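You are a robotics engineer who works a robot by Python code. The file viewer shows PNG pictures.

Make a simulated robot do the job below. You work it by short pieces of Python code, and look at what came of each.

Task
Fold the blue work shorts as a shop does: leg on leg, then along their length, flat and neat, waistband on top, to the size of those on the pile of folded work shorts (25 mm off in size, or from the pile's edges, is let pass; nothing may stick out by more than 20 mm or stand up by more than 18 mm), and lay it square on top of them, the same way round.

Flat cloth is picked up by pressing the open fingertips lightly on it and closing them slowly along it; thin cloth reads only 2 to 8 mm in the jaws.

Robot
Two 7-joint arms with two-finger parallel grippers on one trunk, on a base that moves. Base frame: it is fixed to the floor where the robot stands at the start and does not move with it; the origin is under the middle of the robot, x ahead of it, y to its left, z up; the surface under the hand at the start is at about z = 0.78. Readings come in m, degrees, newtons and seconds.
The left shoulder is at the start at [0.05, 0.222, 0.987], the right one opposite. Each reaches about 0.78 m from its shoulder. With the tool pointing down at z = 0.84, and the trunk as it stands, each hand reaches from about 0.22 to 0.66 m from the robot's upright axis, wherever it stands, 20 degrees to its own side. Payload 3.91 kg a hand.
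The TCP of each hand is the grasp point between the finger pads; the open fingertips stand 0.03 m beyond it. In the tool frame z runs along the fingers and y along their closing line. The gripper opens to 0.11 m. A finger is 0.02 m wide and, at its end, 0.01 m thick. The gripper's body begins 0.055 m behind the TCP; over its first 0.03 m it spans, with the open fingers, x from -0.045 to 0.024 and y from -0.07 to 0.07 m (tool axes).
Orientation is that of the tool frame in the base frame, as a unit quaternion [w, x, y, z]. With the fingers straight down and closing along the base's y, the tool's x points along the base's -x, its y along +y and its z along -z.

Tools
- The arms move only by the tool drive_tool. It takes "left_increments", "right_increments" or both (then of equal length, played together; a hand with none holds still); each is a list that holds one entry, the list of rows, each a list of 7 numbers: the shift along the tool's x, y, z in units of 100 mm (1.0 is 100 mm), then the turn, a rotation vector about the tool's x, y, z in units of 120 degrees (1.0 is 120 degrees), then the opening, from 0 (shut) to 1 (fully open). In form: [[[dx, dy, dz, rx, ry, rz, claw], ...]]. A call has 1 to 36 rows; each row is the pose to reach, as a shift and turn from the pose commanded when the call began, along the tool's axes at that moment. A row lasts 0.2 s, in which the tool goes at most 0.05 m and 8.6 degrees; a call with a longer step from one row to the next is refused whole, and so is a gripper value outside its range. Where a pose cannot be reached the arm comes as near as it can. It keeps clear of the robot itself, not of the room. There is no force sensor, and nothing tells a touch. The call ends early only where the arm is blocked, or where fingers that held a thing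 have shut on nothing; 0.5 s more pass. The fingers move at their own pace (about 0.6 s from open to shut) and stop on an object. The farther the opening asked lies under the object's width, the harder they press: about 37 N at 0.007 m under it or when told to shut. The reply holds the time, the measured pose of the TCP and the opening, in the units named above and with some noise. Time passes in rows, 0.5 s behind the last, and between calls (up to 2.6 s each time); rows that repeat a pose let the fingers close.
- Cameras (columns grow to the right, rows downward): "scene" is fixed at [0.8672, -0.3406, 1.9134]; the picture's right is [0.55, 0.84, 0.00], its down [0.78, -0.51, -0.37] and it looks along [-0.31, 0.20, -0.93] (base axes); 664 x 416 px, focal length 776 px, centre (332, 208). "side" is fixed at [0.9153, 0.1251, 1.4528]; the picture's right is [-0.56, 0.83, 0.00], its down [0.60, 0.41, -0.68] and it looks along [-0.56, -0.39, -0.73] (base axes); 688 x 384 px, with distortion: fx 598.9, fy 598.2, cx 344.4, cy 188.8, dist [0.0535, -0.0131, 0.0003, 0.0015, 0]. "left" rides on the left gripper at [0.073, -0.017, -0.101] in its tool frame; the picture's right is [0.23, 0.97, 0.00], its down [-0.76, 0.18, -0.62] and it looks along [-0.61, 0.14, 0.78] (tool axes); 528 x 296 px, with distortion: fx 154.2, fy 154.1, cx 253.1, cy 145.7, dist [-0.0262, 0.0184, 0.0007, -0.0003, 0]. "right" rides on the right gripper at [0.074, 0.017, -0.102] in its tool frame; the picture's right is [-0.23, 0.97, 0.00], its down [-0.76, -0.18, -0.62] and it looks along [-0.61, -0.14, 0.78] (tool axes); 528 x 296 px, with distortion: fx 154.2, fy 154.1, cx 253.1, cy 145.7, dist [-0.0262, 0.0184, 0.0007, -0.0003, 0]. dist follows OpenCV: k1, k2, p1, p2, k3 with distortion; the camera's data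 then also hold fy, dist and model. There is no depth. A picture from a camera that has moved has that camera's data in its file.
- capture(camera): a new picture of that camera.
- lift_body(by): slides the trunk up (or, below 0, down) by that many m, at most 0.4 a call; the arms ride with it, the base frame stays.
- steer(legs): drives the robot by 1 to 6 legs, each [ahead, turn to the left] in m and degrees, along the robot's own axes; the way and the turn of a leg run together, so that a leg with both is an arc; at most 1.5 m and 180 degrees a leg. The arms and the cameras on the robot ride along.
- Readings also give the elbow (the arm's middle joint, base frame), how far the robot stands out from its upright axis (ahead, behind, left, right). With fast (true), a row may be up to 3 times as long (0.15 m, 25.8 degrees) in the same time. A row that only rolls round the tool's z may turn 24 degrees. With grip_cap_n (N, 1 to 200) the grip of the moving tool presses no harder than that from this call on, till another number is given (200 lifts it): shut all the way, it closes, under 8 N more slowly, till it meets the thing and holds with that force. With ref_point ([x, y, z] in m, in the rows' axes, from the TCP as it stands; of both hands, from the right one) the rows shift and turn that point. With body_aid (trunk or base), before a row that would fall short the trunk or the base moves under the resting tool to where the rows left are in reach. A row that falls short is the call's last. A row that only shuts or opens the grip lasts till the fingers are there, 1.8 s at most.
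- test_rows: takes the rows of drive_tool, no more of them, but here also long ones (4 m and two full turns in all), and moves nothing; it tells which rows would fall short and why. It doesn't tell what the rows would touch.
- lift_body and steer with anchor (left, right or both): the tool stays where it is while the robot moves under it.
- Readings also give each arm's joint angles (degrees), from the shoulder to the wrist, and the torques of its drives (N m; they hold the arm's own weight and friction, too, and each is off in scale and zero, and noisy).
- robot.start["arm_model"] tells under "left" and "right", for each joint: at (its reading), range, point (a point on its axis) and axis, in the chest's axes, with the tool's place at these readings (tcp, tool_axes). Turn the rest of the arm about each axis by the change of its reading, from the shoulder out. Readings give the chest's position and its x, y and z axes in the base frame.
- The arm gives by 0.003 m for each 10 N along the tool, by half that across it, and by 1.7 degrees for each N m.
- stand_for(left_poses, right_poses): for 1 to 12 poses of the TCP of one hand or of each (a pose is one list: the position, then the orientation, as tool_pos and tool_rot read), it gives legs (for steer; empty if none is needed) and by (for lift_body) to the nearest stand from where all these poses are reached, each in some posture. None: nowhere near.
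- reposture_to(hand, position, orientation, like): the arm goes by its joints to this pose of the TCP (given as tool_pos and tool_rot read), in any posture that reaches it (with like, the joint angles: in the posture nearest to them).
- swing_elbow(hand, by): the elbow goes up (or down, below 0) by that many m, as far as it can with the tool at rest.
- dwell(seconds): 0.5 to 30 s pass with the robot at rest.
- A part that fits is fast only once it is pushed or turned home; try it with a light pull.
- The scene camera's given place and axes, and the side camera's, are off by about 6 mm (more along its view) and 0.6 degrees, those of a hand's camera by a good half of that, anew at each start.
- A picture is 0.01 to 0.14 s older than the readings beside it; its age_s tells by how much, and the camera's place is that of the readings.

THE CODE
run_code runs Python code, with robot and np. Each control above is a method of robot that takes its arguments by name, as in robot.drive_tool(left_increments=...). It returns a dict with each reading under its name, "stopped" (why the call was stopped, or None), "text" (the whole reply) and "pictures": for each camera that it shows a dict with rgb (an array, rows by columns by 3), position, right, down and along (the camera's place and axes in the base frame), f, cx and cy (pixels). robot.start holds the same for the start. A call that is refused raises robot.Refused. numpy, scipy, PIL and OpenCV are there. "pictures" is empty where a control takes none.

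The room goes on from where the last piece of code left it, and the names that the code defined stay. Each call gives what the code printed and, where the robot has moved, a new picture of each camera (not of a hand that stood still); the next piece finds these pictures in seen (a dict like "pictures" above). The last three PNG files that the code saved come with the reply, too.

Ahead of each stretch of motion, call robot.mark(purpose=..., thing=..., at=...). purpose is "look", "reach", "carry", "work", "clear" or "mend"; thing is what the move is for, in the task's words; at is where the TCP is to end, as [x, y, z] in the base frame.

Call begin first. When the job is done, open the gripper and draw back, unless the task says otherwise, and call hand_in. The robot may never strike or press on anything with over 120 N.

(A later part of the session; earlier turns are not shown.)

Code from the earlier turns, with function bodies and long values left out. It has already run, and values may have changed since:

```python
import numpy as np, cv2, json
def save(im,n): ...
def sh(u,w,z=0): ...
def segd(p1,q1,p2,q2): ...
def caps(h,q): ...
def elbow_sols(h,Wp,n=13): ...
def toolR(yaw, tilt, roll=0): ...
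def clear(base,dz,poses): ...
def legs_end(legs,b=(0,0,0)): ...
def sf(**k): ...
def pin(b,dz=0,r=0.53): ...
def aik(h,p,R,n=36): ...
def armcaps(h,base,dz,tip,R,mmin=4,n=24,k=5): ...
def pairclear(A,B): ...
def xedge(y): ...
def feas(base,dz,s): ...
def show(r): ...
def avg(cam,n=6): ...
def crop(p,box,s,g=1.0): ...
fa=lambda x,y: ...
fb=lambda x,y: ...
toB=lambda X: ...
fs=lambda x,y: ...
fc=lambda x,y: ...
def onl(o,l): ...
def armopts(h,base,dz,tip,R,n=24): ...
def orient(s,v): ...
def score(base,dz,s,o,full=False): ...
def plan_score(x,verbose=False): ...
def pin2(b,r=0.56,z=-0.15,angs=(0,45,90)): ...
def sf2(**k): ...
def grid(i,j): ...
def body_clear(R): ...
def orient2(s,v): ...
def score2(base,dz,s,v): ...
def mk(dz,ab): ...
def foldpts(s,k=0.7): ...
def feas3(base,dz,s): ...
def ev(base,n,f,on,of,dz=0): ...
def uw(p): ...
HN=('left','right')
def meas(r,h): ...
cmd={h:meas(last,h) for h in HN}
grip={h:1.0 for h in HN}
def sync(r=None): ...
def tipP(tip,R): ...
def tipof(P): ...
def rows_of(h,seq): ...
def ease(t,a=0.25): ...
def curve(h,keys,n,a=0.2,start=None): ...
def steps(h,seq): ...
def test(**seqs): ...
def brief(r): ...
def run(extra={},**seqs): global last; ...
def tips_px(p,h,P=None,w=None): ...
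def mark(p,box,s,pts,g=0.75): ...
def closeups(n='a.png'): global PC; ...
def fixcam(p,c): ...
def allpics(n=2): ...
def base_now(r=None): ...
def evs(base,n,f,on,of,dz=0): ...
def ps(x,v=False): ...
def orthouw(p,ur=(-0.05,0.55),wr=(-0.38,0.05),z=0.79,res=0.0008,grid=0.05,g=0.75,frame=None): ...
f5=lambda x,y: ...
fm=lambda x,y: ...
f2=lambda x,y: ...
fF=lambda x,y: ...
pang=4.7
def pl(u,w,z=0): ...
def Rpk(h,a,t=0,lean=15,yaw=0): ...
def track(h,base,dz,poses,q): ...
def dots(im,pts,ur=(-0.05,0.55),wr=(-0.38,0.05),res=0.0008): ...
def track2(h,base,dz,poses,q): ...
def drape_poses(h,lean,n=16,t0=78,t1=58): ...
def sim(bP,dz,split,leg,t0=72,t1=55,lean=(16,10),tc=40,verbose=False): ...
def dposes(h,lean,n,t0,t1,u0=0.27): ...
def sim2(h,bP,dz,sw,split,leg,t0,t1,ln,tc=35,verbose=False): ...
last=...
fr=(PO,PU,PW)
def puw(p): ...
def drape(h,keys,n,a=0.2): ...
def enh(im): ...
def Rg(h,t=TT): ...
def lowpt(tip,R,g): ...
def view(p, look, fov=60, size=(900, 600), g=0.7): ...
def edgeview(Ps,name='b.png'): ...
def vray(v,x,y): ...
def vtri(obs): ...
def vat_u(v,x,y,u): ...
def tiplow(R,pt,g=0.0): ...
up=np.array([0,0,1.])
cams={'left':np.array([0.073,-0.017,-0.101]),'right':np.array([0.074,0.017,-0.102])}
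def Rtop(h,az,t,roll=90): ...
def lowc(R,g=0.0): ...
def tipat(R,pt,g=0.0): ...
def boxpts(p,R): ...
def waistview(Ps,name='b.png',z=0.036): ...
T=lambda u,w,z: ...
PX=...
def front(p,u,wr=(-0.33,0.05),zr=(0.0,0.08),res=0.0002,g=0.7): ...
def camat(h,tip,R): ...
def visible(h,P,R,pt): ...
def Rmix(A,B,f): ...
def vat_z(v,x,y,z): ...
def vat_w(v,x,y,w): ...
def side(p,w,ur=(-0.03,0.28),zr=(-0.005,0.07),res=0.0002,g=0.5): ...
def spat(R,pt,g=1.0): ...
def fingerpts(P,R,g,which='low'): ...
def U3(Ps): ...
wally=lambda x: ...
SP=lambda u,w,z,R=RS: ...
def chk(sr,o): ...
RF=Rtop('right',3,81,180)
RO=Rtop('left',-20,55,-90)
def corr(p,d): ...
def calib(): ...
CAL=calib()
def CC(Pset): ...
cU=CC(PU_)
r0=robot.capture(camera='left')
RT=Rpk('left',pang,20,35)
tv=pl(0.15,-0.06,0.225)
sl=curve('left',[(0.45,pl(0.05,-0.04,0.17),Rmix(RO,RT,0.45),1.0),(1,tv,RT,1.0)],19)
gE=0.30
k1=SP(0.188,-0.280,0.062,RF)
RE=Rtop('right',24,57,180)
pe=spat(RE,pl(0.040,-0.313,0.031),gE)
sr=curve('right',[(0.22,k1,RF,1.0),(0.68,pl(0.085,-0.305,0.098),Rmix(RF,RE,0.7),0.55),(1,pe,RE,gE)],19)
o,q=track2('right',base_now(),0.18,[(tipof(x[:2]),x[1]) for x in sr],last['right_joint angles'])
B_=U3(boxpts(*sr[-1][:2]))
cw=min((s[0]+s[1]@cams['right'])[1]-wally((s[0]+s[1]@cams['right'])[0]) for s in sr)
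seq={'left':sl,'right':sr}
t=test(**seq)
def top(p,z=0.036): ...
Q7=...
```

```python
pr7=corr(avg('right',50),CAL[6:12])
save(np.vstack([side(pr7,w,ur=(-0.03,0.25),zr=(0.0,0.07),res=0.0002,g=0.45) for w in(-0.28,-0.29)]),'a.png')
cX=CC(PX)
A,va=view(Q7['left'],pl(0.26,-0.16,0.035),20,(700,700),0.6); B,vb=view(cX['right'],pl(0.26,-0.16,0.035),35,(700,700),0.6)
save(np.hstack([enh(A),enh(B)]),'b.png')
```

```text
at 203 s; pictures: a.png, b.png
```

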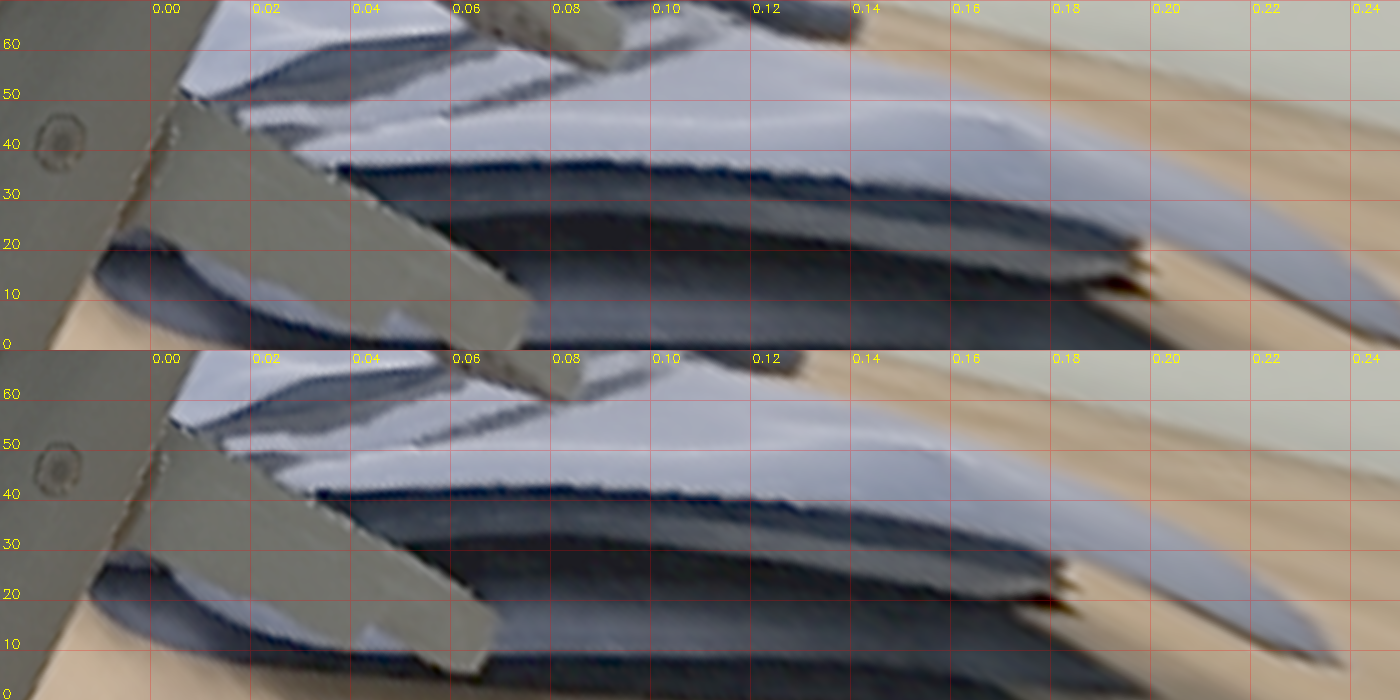

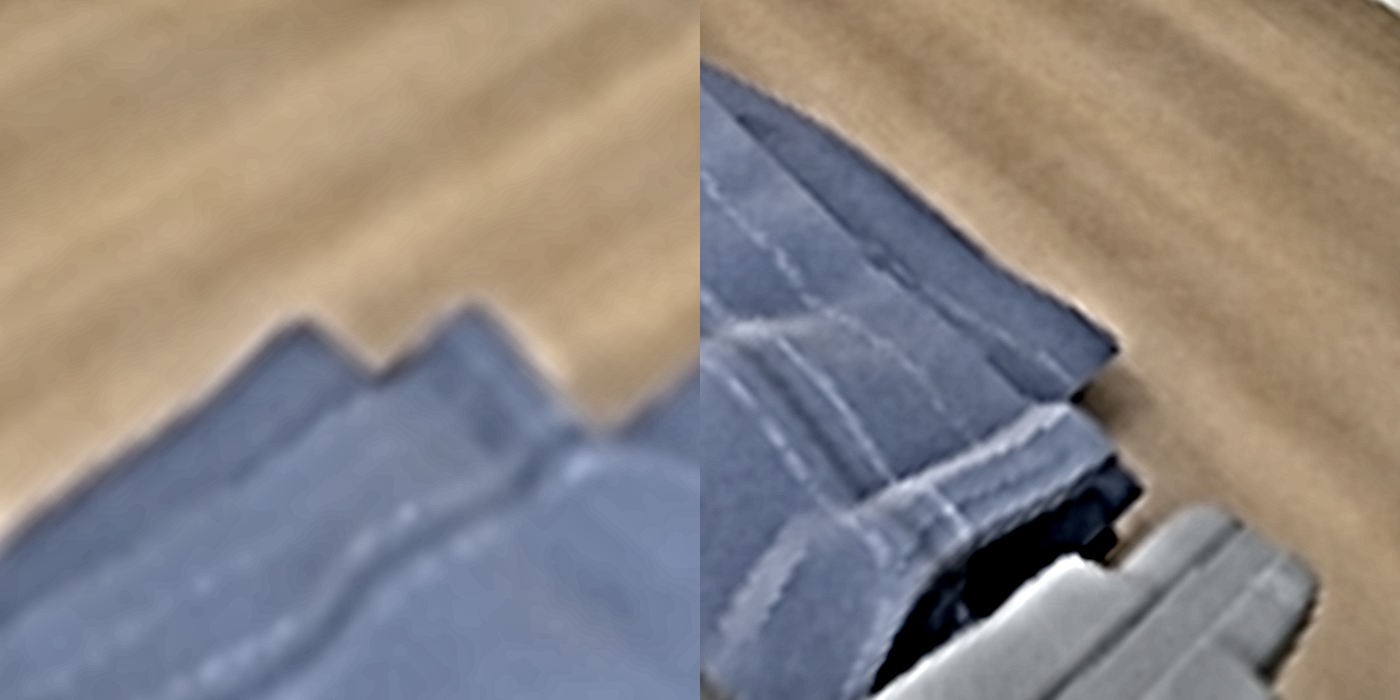

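```python
print('lower waistband corner',vtri([(va,303,314),(vb,420,350)]))
E1=Rtop('right',24,66,180); E2=Rtop('right',28,66,180); E3=Rtop('right',36,66,180)
SG=lambda u,w,z,R,g=gE: spat(R,pl(u,w,z),g)
sr=curve('right',[(0.25,SG(0.047,-0.301,0.0258,E1),E1,gE),(0.55,SG(0.074,-0.2875,0.0258,E1),E1,gE),(0.75,SG(0.077,-0.285,0.035,E2),E2,gE),(1,SG(0.089,-0.273,0.035,E3),E3,gE)],15)
o,q=track2('right',base_now(),0.18,[(tipof(x[:2]),x[1]) for x in sr],last['right_joint angles']); chk(sr[2::3],o[2::3])
zmin=min(U3(boxpts(*s[:2]))[:,2].min() for s in sr); print('body above table',zmin)
seq={'right':sr}; t=test(**seq)
if 'every row' in t['text'] and zmin>0.015:
    robot.mark(purpose='reach',thing='inner leg of the blue work shorts',at=list(map(float,seq['right'][-1][0])))
    run(**seq)
    Q8=CC(allpics(24))
    save(np.hstack([top(Q7['left']),top(Q8['left'])]),'a.png')
    A,va=view(Q8['right'],pl(0.09,-0.275,0.035),70,(1500,900),0.5); save(A,'b.png')
```

```text
lower waistband corner (array([ 0.2786, -0.1625,  0.0199]), [0.6, 0.6])
fing maxw -0.296 minz 0.028 body z over cloth 0.065 cam-wall 0.066 wrist-wall 0.104 ([19, 21, 13, 75, -114, 63, 28], [0.36, -0.96, 0.91], 44, np.float64(0.0))
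fing maxw -0.284 minz 0.026 body z over cloth 0.021 cam-wall 0.077 wrist-wall 0.112 ([20, 18, 14, 73, -111, 60, 23], [0.36, -0.95, 0.91], 41, np.float64(0.0))
fing maxw -0.276 minz 0.029 body z over cloth 0.024 cam-wall 0.083 wrist-wall 0.116 ([23, 17, 12, 69, -111, 60, 22], [0.38, -0.95, 0.92], 40, np.float64(0.0))
fing maxw -0.270 minz 0.035 body z over cloth 0.030 cam-wall 0.082 wrist-wall 0.104 ([28, 19, 11, 62, -108, 65, 17], [0.4, -0.96, 0.93], 42, np.float64(0.0))
fing maxw -0.263 minz 0.035 body z over cloth 0.030 cam-wall 0.086 wrist-wall 0.101 ([32, 19, 9, 56, -106, 68, 12], [0.41, -0.96, 0.94], 42, np.float64(0.0))
body above table 0.020633387253989888
{'right': (np.float64(0.011), np.float64(3.0))}
every row is in reach
t 206.4 stopped: None base [0.2349, -0.6215, -6.0] chest [0.2343, -0.6177, 1.1666]
  left tip [ 0.8633 -0.7401  1.0053] err mm [-0.1  0.3  0.3] deg 0.1 w 0.11 q [83.1, 9.5, -74.3, 58.5, -99.1, 59.3, -39.5] tq [15.04, -0.8, 7.14, 0.94, -0.08, -0.87, 0.05] elbow [0.604, -0.403, 1.136]
  right tip [ 0.8283 -0.951   0.84  ] err mm [ 0.  -0.2  0.9] deg 0.3 w 0.0332 q [31.7, 19.5, 8.4, 57.2, -105.7, 67.3, 13.4] tq [11.4, 3.27, 1.07, 4.95, 0.87, -0.16, -0.01] elbow [0.412, -0.963, 0.939]
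   right joints allow a turn about the tool's z of : [180.0, -180.0]
at 206 s; pictures: scene, right, side, a.png, b.png
```

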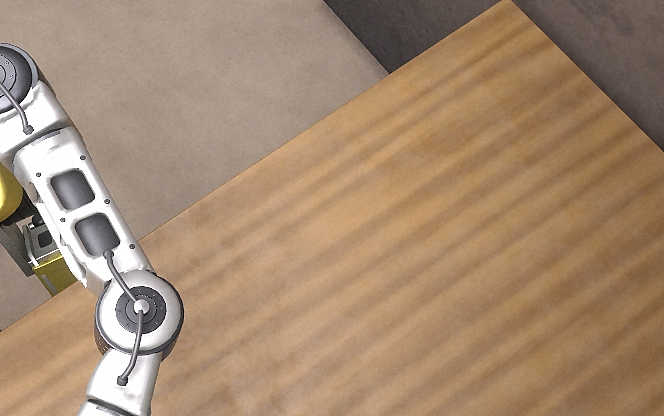

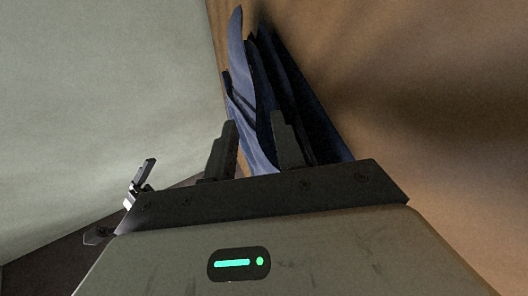

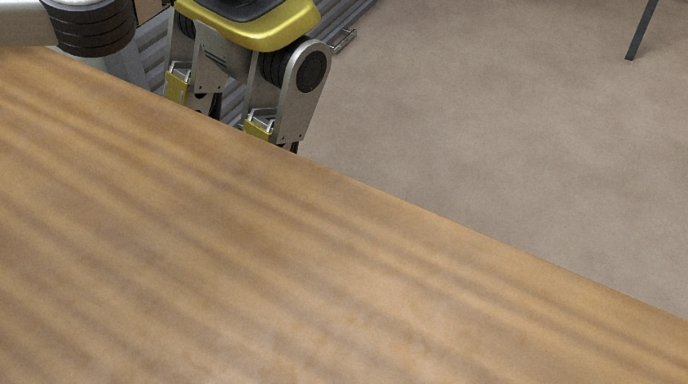

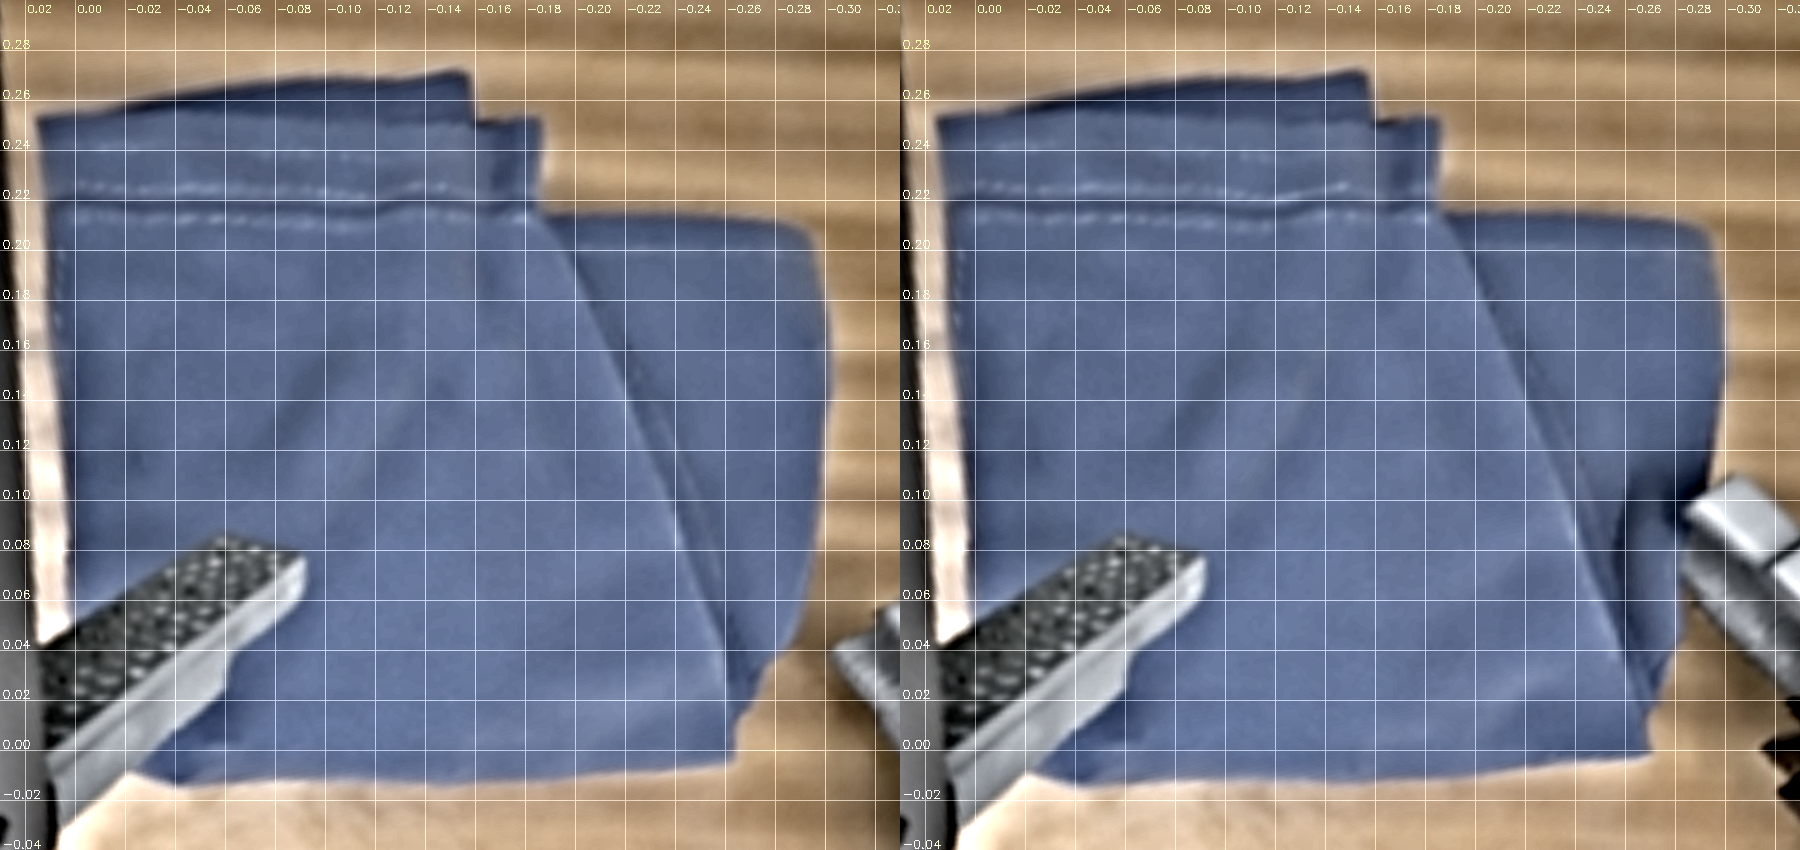

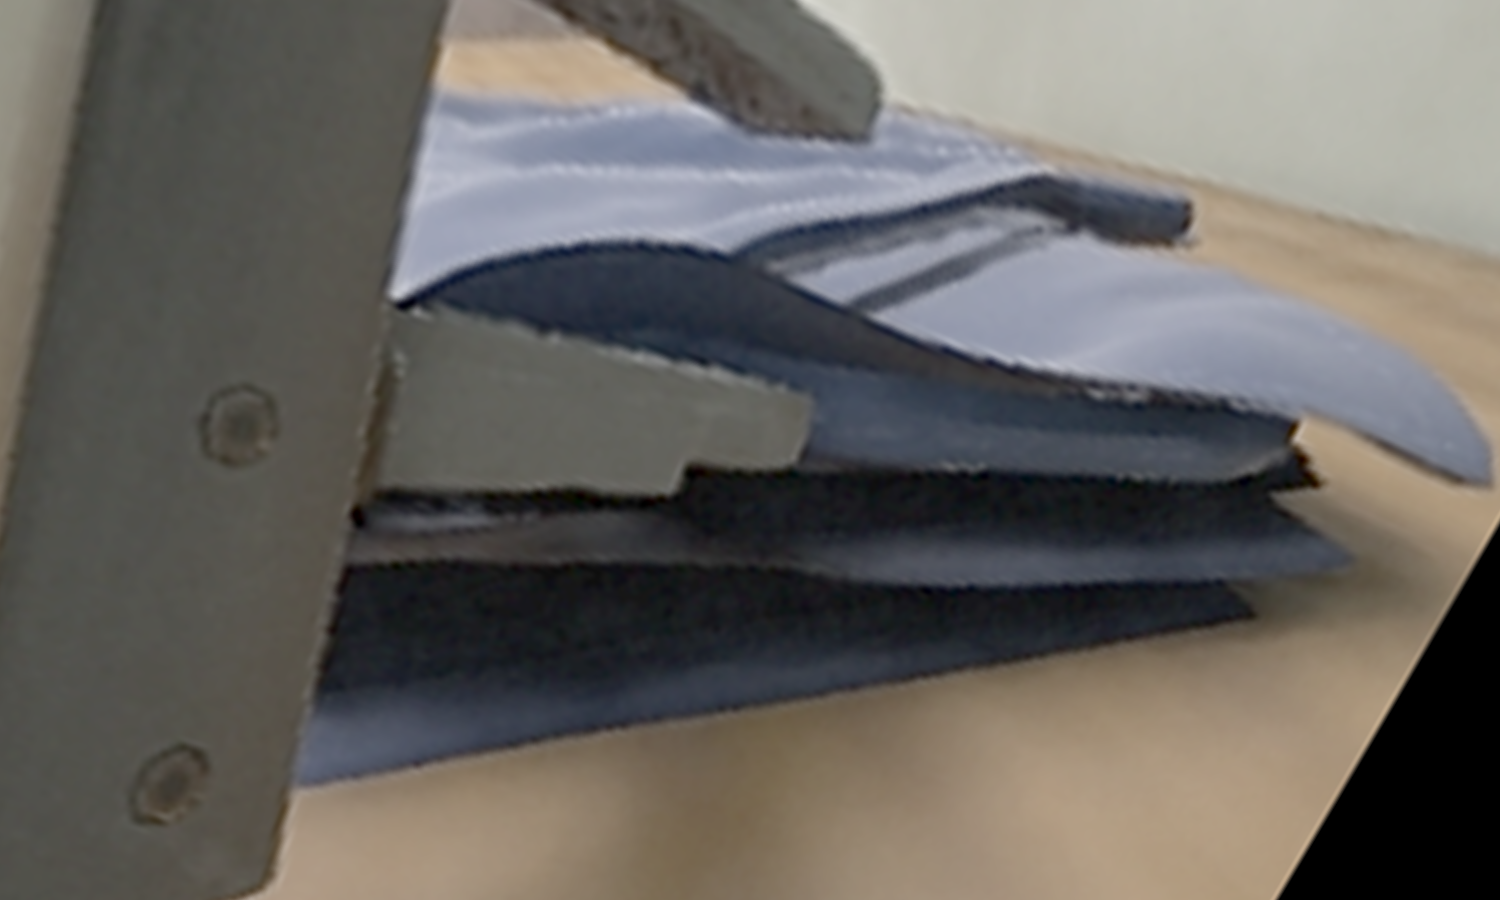

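```python
pr8=corr(avg('right',60),CAL[6:12]); print(puw(pr8['position']))
save(np.vstack([side(pr7,-0.285,ur=(-0.03,0.25),zr=(-0.005,0.08),res=0.0002,g=0.42),side(pr8,-0.285,ur=(-0.03,0.25),zr=(-0.005,0.08),res=0.0002,g=0.42),side(pr8,-0.27,ur=(-0.03,0.25),zr=(-0.015,0.08),res=0.0002,g=0.42)]),'a.png')
pl8=corr(avg('left',40),CAL[0:6])
save(np.hstack([enh(orthouw(p,(-0.03,0.15),(-0.33,-0.19),z=0.78+0.036,frame=fr,res=0.0002,grid=0.02,g=0.6)) for p in(Q7['left'],pl8)]),'b.png')
```

```text
[ 0.0394 -0.4035  0.098 ]
at 206 s; pictures: a.png, b.png
```

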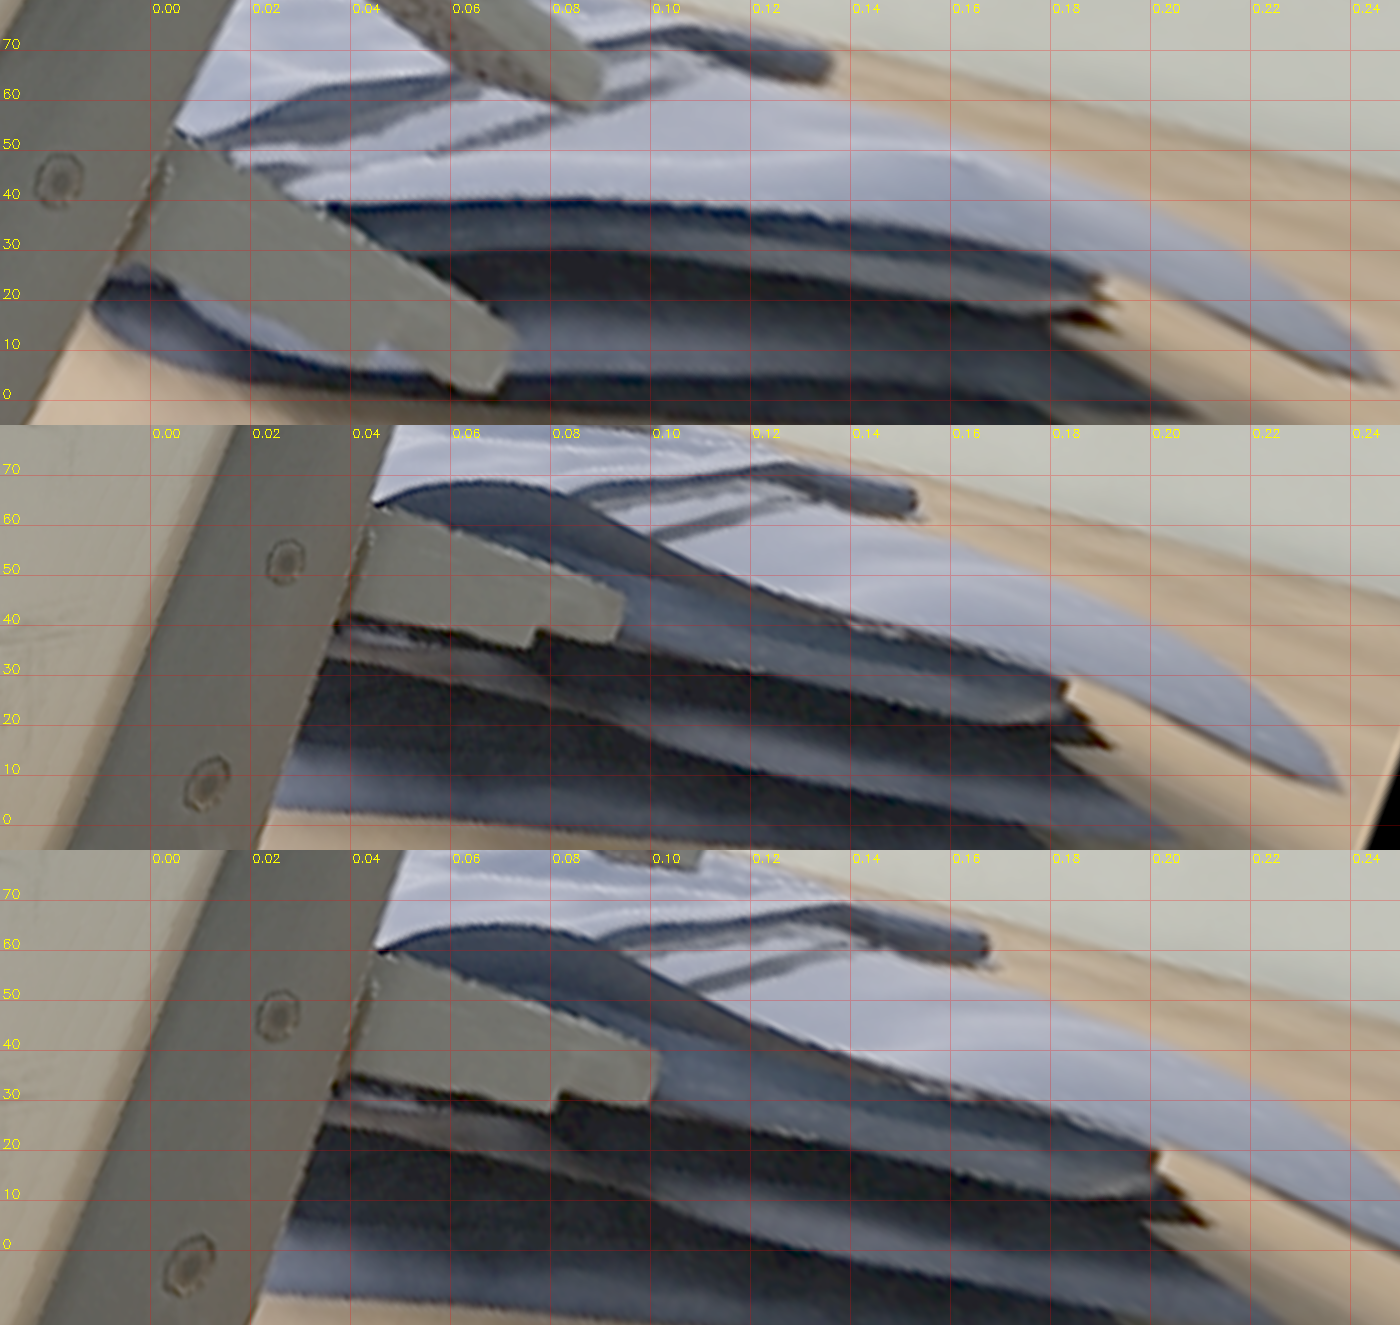

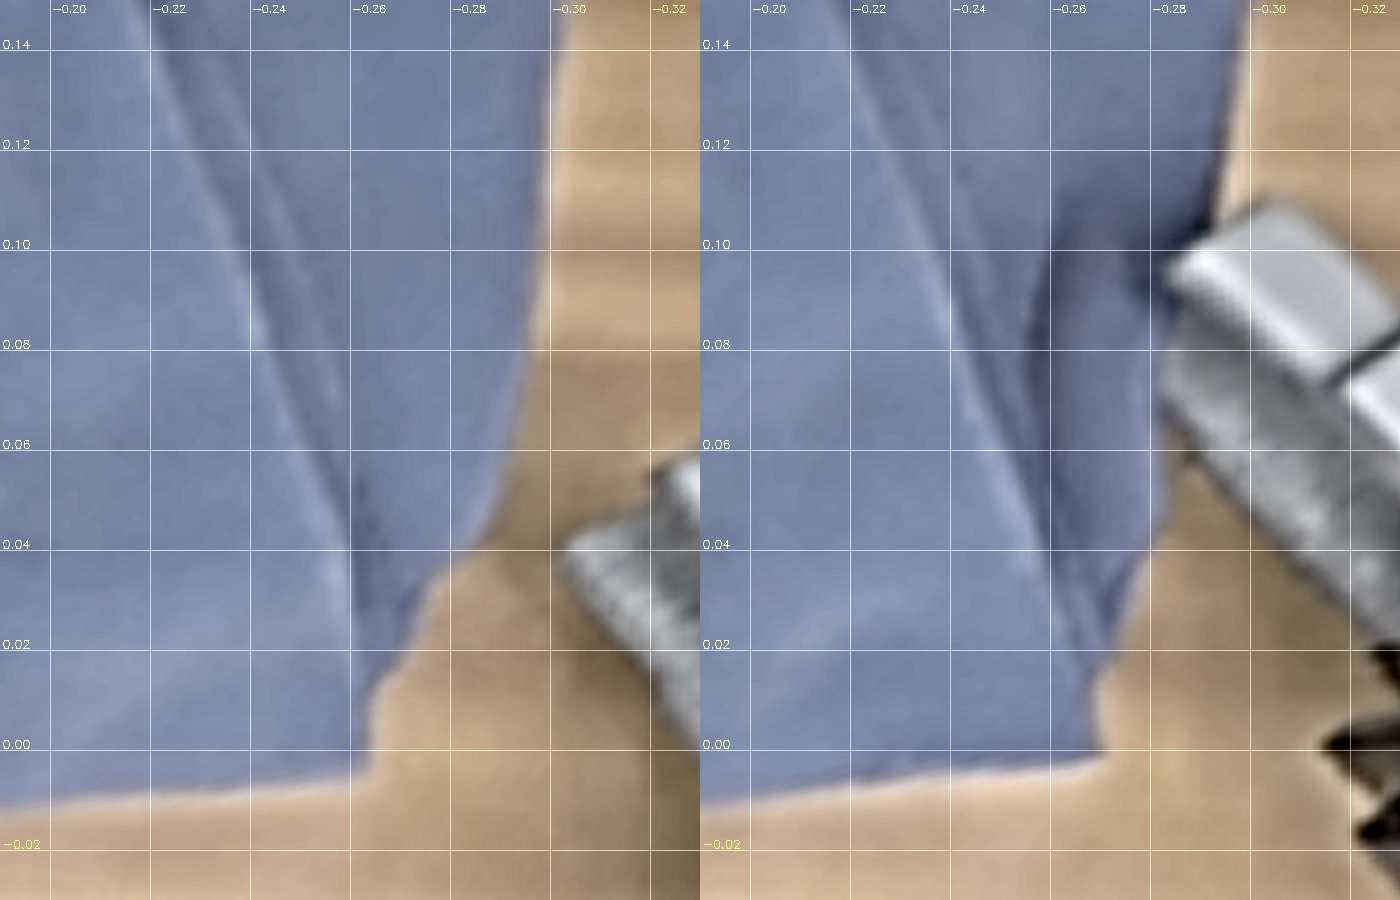

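```python
low0=(0.089,-0.273,0.036)
sr=curve('right',[(1,spat(E3,pl(*low0),0.025),E3,0.0)],6,a=0)
sr+= [sr[-1]]
print(min(U3(boxpts(*s[:2]))[:,2].min() for s in sr))
seq={'right':sr}; t=test(**seq)
if 'every row' in t['text']:
    robot.mark(purpose='reach',thing='inner leg of the blue work shorts',at=list(map(float,seq['right'][-1][0])))
    run(**seq)
    Q9=CC(allpics(24))
    save(np.hstack([top(Q8['left']),top(Q9['left'])]),'a.png')
    A,va=view(Q9['right'],pl(0.09,-0.275,0.035),70,(1500,900),0.5); save(A,'b.png')
```

```text
0.017016012207145548
{'right': (np.float64(0.002), np.float64(0.0))}
every row is in reach
t 208.0 stopped: None base [0.2349, -0.6215, -6.0] chest [0.2344, -0.6177, 1.1666]
  left tip [ 0.8634 -0.7401  1.0052] err mm [-0.   0.3  0.2] deg 0.1 w 0.11 q [83.1, 9.5, -74.3, 58.5, -99.1, 59.3, -39.5] tq [14.97, -0.87, 7.18, 0.8, -0.11, -0.88, 0.07] elbow [0.604, -0.403, 1.136]
  right tip [ 0.8244 -0.9547  0.8265] err mm [0.8 0.1 0. ] deg 0.2 w 0.0024 q [31.4, 19.5, 9.0, 54.6, -104.2, 66.9, 10.2] tq [11.18, 4.64, 1.3, 4.72, 0.78, 0.03, -0.04] elbow [0.411, -0.9631, 0.938]
   right joints allow a turn about the tool's z of : [170.0, -180.0]
at 208 s; pictures: scene, right, side, a.png, b.png
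```

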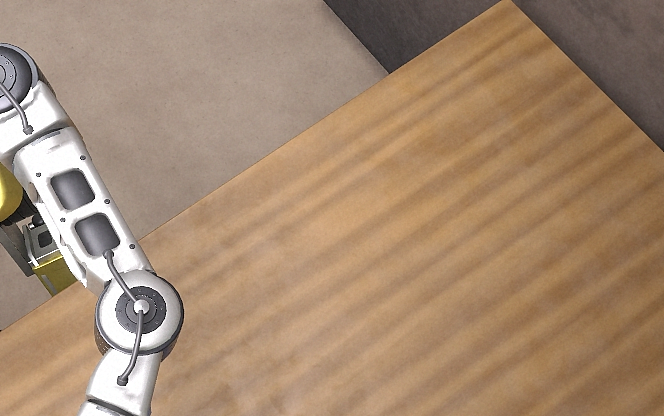

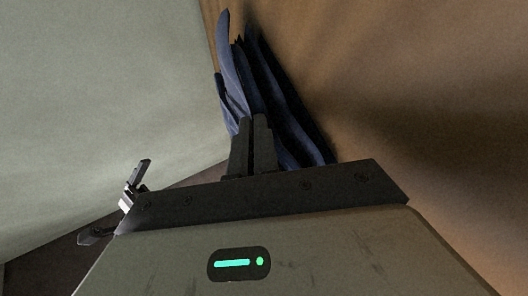

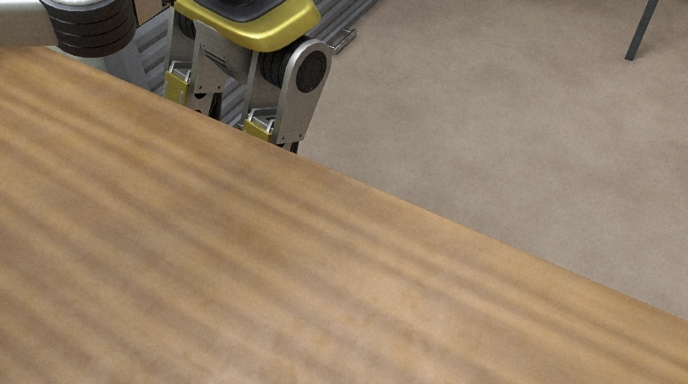

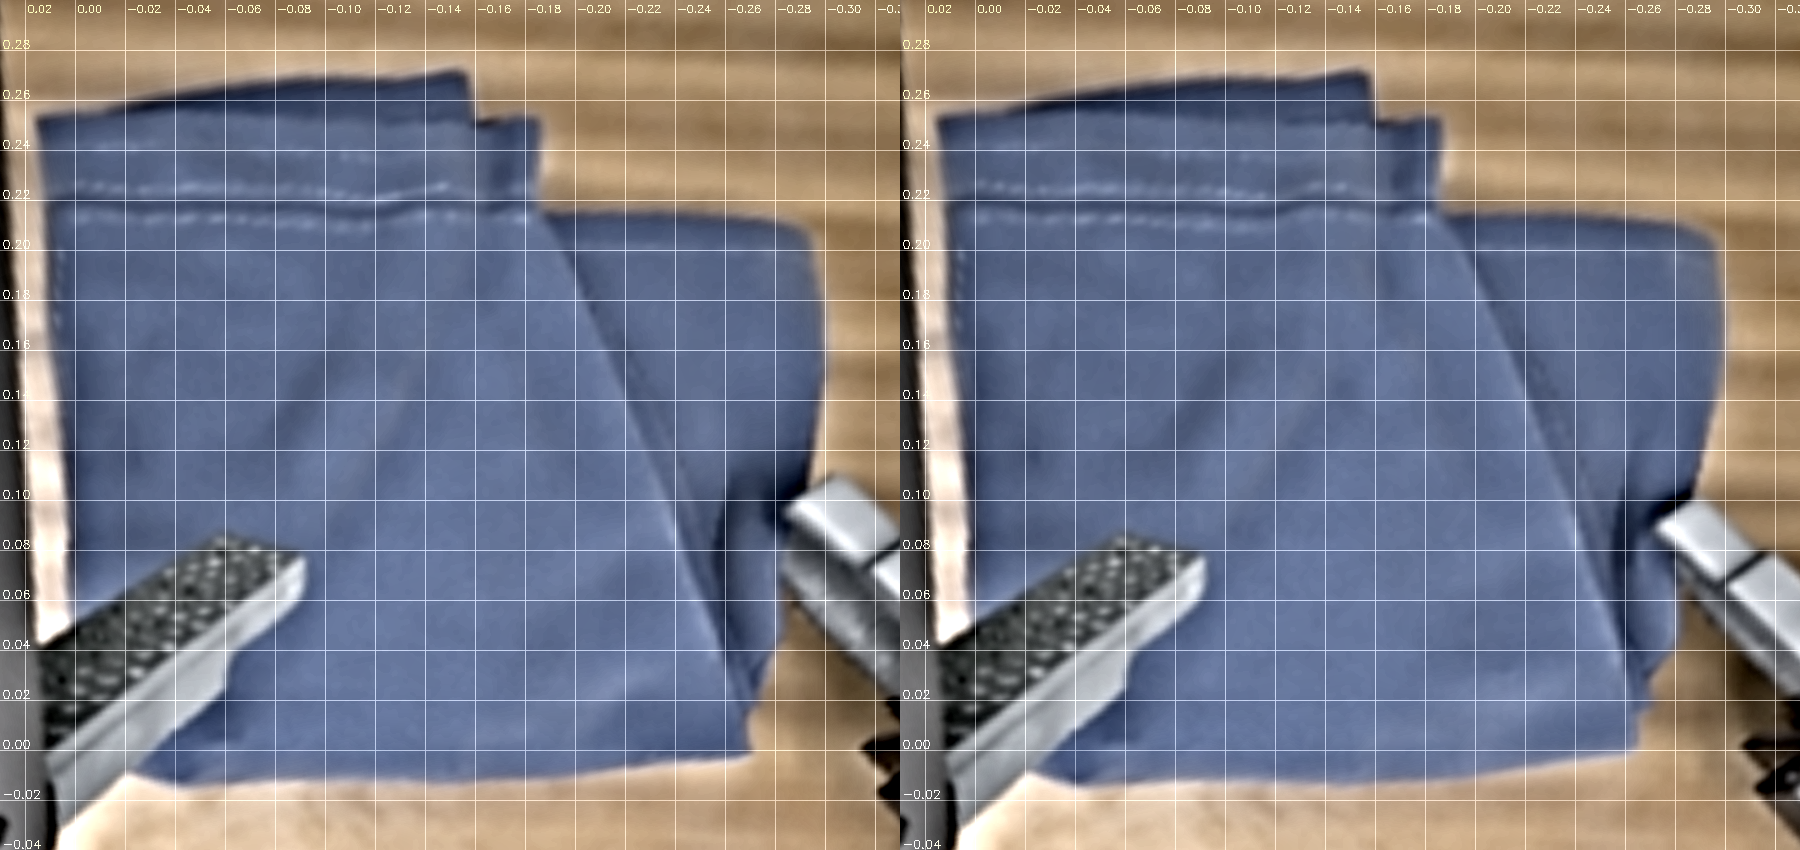

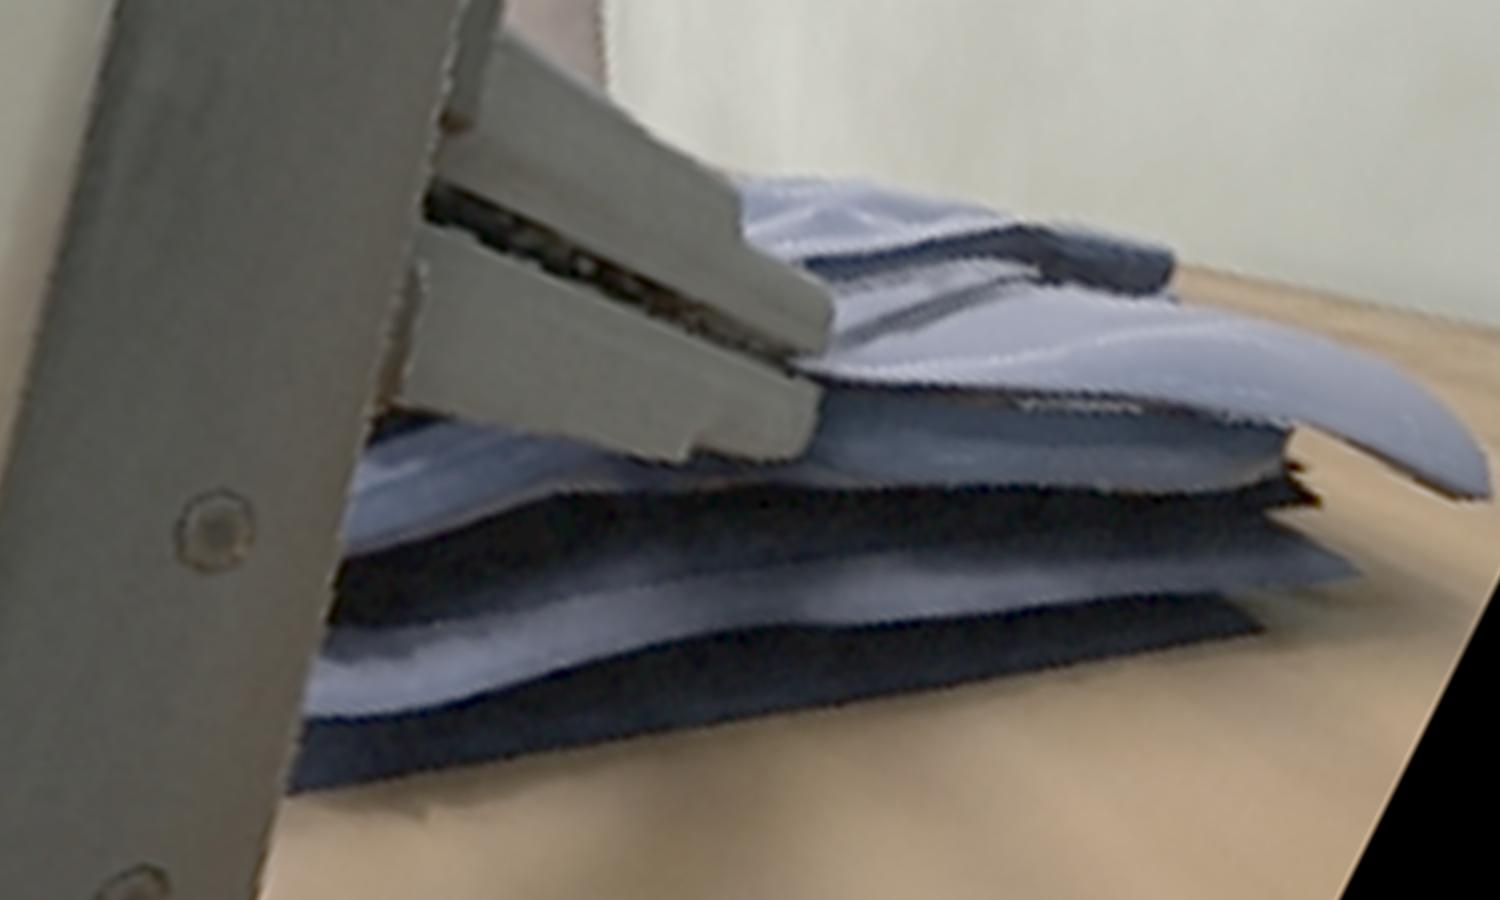

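```python
sr=curve('right',[(1,spat(E3,pl(0.074,-0.277,0.036),0.025),E3,0.0)],6)
seq={'right':sr}; t=test(**seq)
if 'every row' in t['text']:
    robot.mark(purpose='work',thing='inner leg of the blue work shorts',at=list(map(float,seq['right'][-1][0])))
    run(**seq)
    Q10=CC(allpics(24))
    save(np.hstack([top(Q9['left']),top(Q10['left'])]),'a.png')
    A,va=view(Q10['right'],pl(0.09,-0.275,0.035),70,(1500,900),0.5); save(A,'b.png')
```

```text
{'right': (np.float64(0.003), np.float64(0.0))}
every row is in reach
t 209.8 stopped: None base [0.2349, -0.6215, -6.0] chest [0.2344, -0.6177, 1.1671]
  left tip [ 0.8634 -0.7402  1.0055] err mm [-0.   0.2  0.5] deg 0.1 w 0.11 q [83.0, 9.5, -74.3, 58.5, -99.1, 59.3, -39.5] tq [14.47, -0.84, 7.0, 1.09, -0.17, -0.98, 0.04] elbow [0.604, -0.403, 1.137]
  right tip [ 0.8098 -0.96    0.827 ] err mm [0.8 0.1 0.5] deg 0.2 w 0.0024 q [28.4, 19.6, 11.4, 58.6, -104.9, 68.7, 11.2] tq [10.93, 4.67, 1.54, 4.65, 0.76, -0.03, -0.09] elbow [0.399, -0.963, 0.931]
   right joints allow a turn about the tool's z of : [180.0, -180.0]
at 210 s; pictures: scene, right, side, a.png, b.png
```

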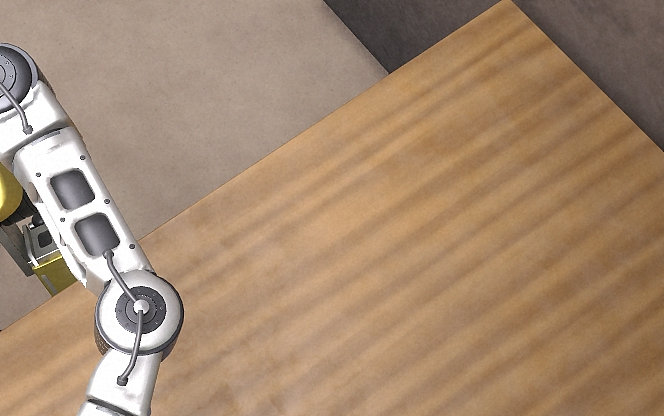

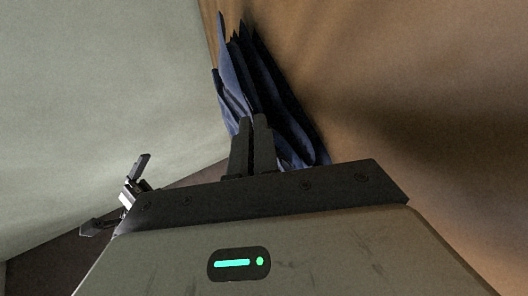

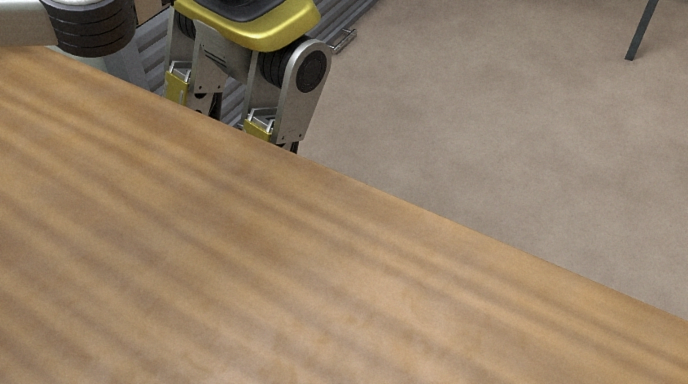

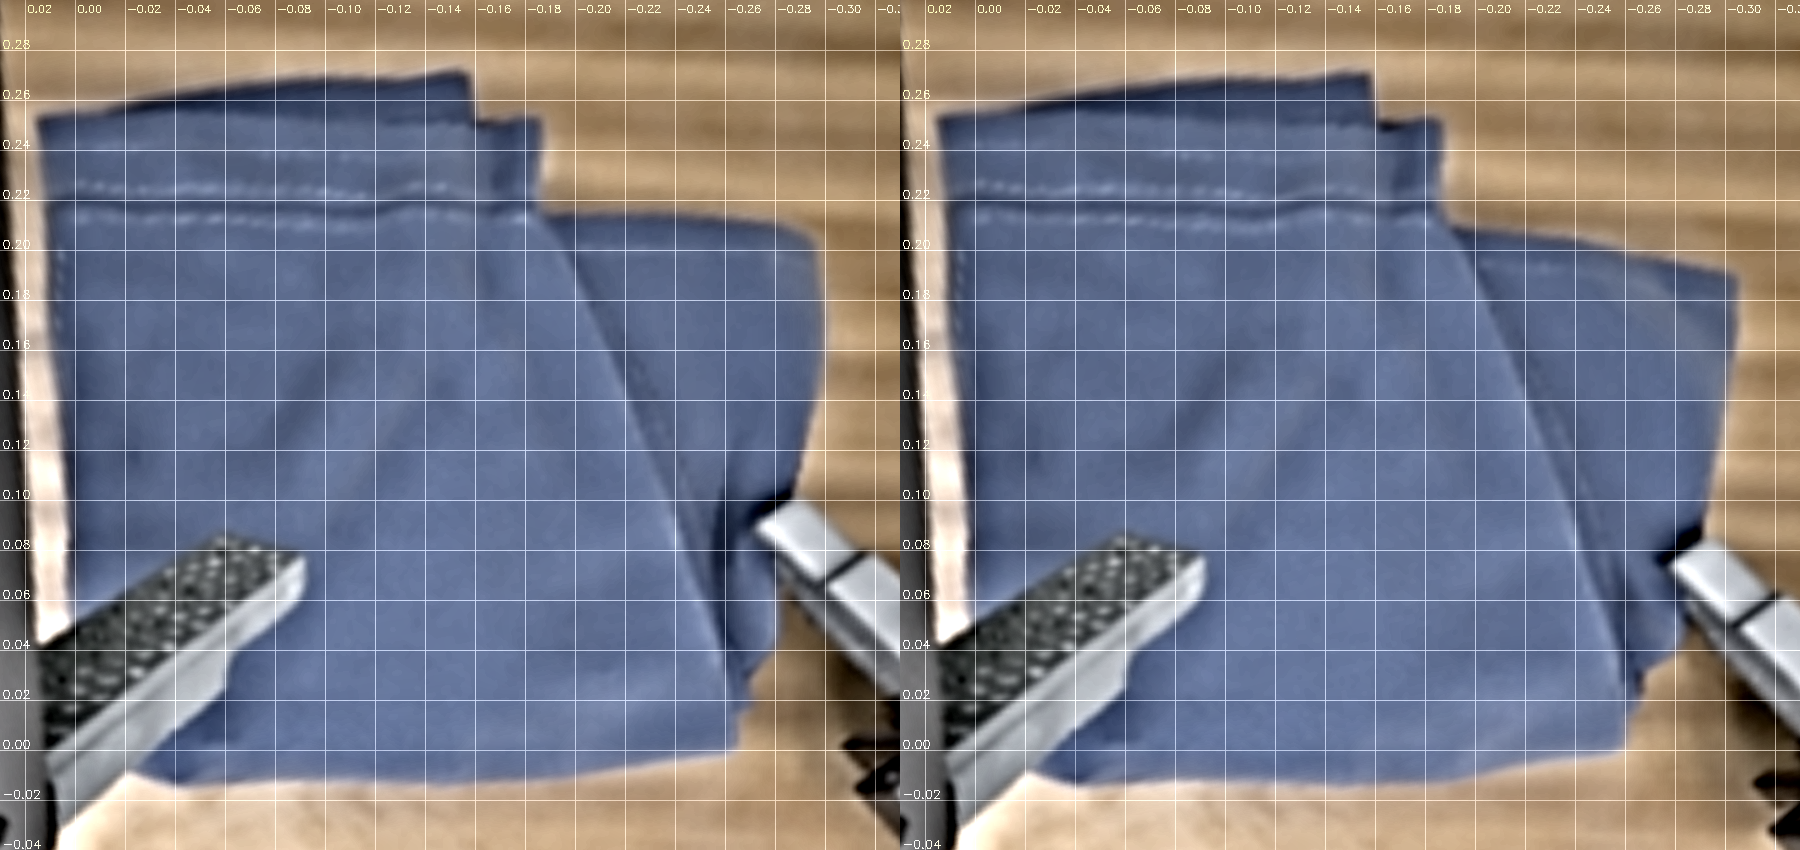

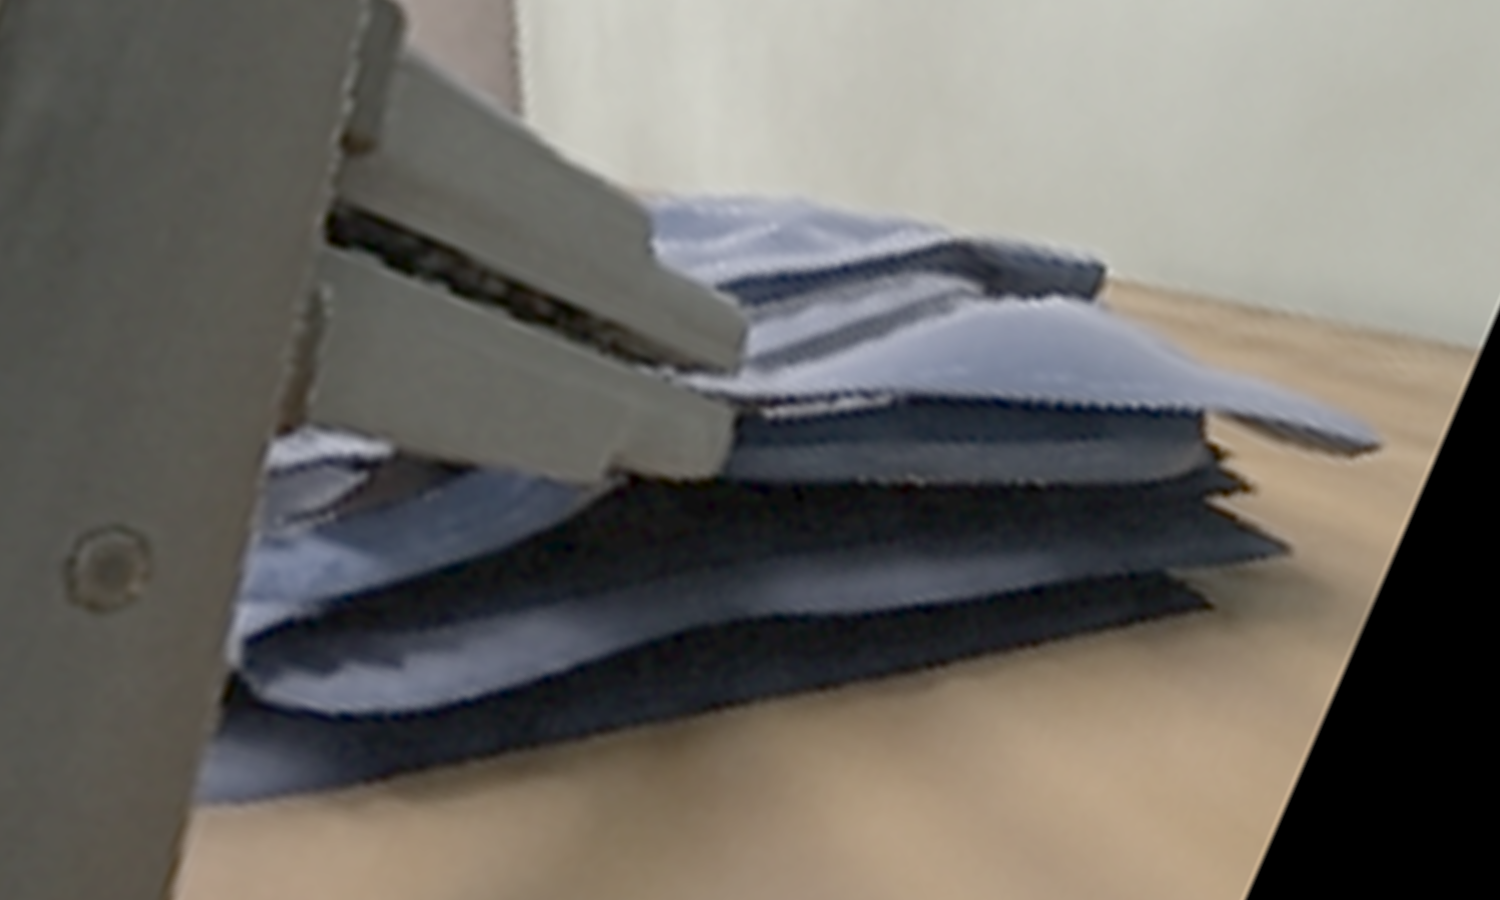

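```python
ax=E3[:,2].copy(); ax[2]=0; ax/=np.linalg.norm(ax)
l1=pl(0.074,-0.277,0.036); E4=Rtop('right',32,60,180)
s1=curve('right',[(1,spat(E3,l1,0.2),E3,0.2)],3,a=0)
l2=l1-ax*0.028+up*0.006
s2=curve('right',[(0.4,spat(E3,l2,0.2),E3,0.2),(0.7,spat(Rmix(E3,E4,0.6),pl(0.038,-0.295,0.066),0.08),Rmix(E3,E4,0.6),0.08),(1,spat(E4,pl(0.034,-0.272,0.072),0.0),E4,0.0)],11,start=(spat(E3,l1,0.2),E3,0.2))
sr=s1+s2
o,q=track2('right',base_now(),0.18,[(tipof(x[:2]),x[1]) for x in sr],last['right_joint angles']); chk(sr[2::3]+[sr[-1]],o[2::3]+[o[-1]])
cw=min((s[0]+s[1]@cams['right'])[1]-wally((s[0]+s[1]@cams['right'])[0]) for s in sr); print(cw)
seq={'right':sr}; t=test(**seq)
if 'every row' in t['text'] and cw>0.058:
    robot.mark(purpose='reach',thing='inner fold of the blue work shorts',at=list(map(float,seq['right'][-1][0])))
    run(**seq)
    Q11=CC(allpics(30))
    save(np.hstack([top(Q10['left']),top(Q11['left'])]),'a.png')
    A,va=view(Q11['right'],pl(0.07,-0.27,0.035),70,(1500,900),0.5); save(A,'b.png')
```

```text
fing maxw -0.267 minz 0.036 body z over cloth 0.026 cam-wall 0.080 wrist-wall 0.095 ([29, 20, 11, 60, -105, 69, 13], [0.4, -0.96, 0.93], 43, np.float64(0.0))
fing maxw -0.278 minz 0.038 body z over cloth 0.064 cam-wall 0.069 wrist-wall 0.084 ([27, 21, 12, 62, -104, 70, 13], [0.39, -0.97, 0.93], 44, np.float64(0.0))
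fing maxw -0.284 minz 0.055 body z over cloth 0.099 cam-wall 0.063 wrist-wall 0.081 ([23, 23, 13, 70, -106, 72, 19], [0.37, -0.98, 0.92], 43, np.float64(0.0))
fing maxw -0.272 minz 0.070 body z over cloth 0.078 cam-wall 0.077 wrist-wall 0.100 ([19, 23, 12, 80, -110, 71, 29], [0.36, -0.98, 0.92], 44, np.float64(0.0))
fing maxw -0.261 minz 0.072 body z over cloth 0.063 cam-wall 0.089 wrist-wall 0.114 ([18, 22, 11, 83, -112, 71, 32], [0.35, -0.97, 0.91], 44, np.float64(0.0))
0.06302136523164892
{'right': (np.float64(0.011), np.float64(1.6))}
every row is in reach
t 213.0 stopped: None base [0.2349, -0.6215, -6.0] chest [0.2344, -0.6176, 1.1671]
  left tip [ 0.8634 -0.7401  1.0052] err mm [-0.   0.3  0.2] deg 0.1 w 0.11 q [83.0, 9.5, -74.3, 58.5, -99.1, 59.2, -39.5] tq [15.05, -0.71, 7.26, 0.99, -0.12, -0.87, 0.06] elbow [0.604, -0.403, 1.136]
  right tip [ 0.7699 -0.9576  0.8611] err mm [0.7 0.5 0.3] deg 0.4 w 0.0 q [18.4, 23.1, 10.4, 82.3, -111.3, 70.1, 31.6] tq [9.42, 4.73, 2.14, 4.87, 0.71, -0.45, -0.03] elbow [0.352, -0.974, 0.915]
   right joints allow a turn about the tool's z of : [170.0, -200.0]
at 213 s; pictures: scene, right, side, a.png, b.png
```

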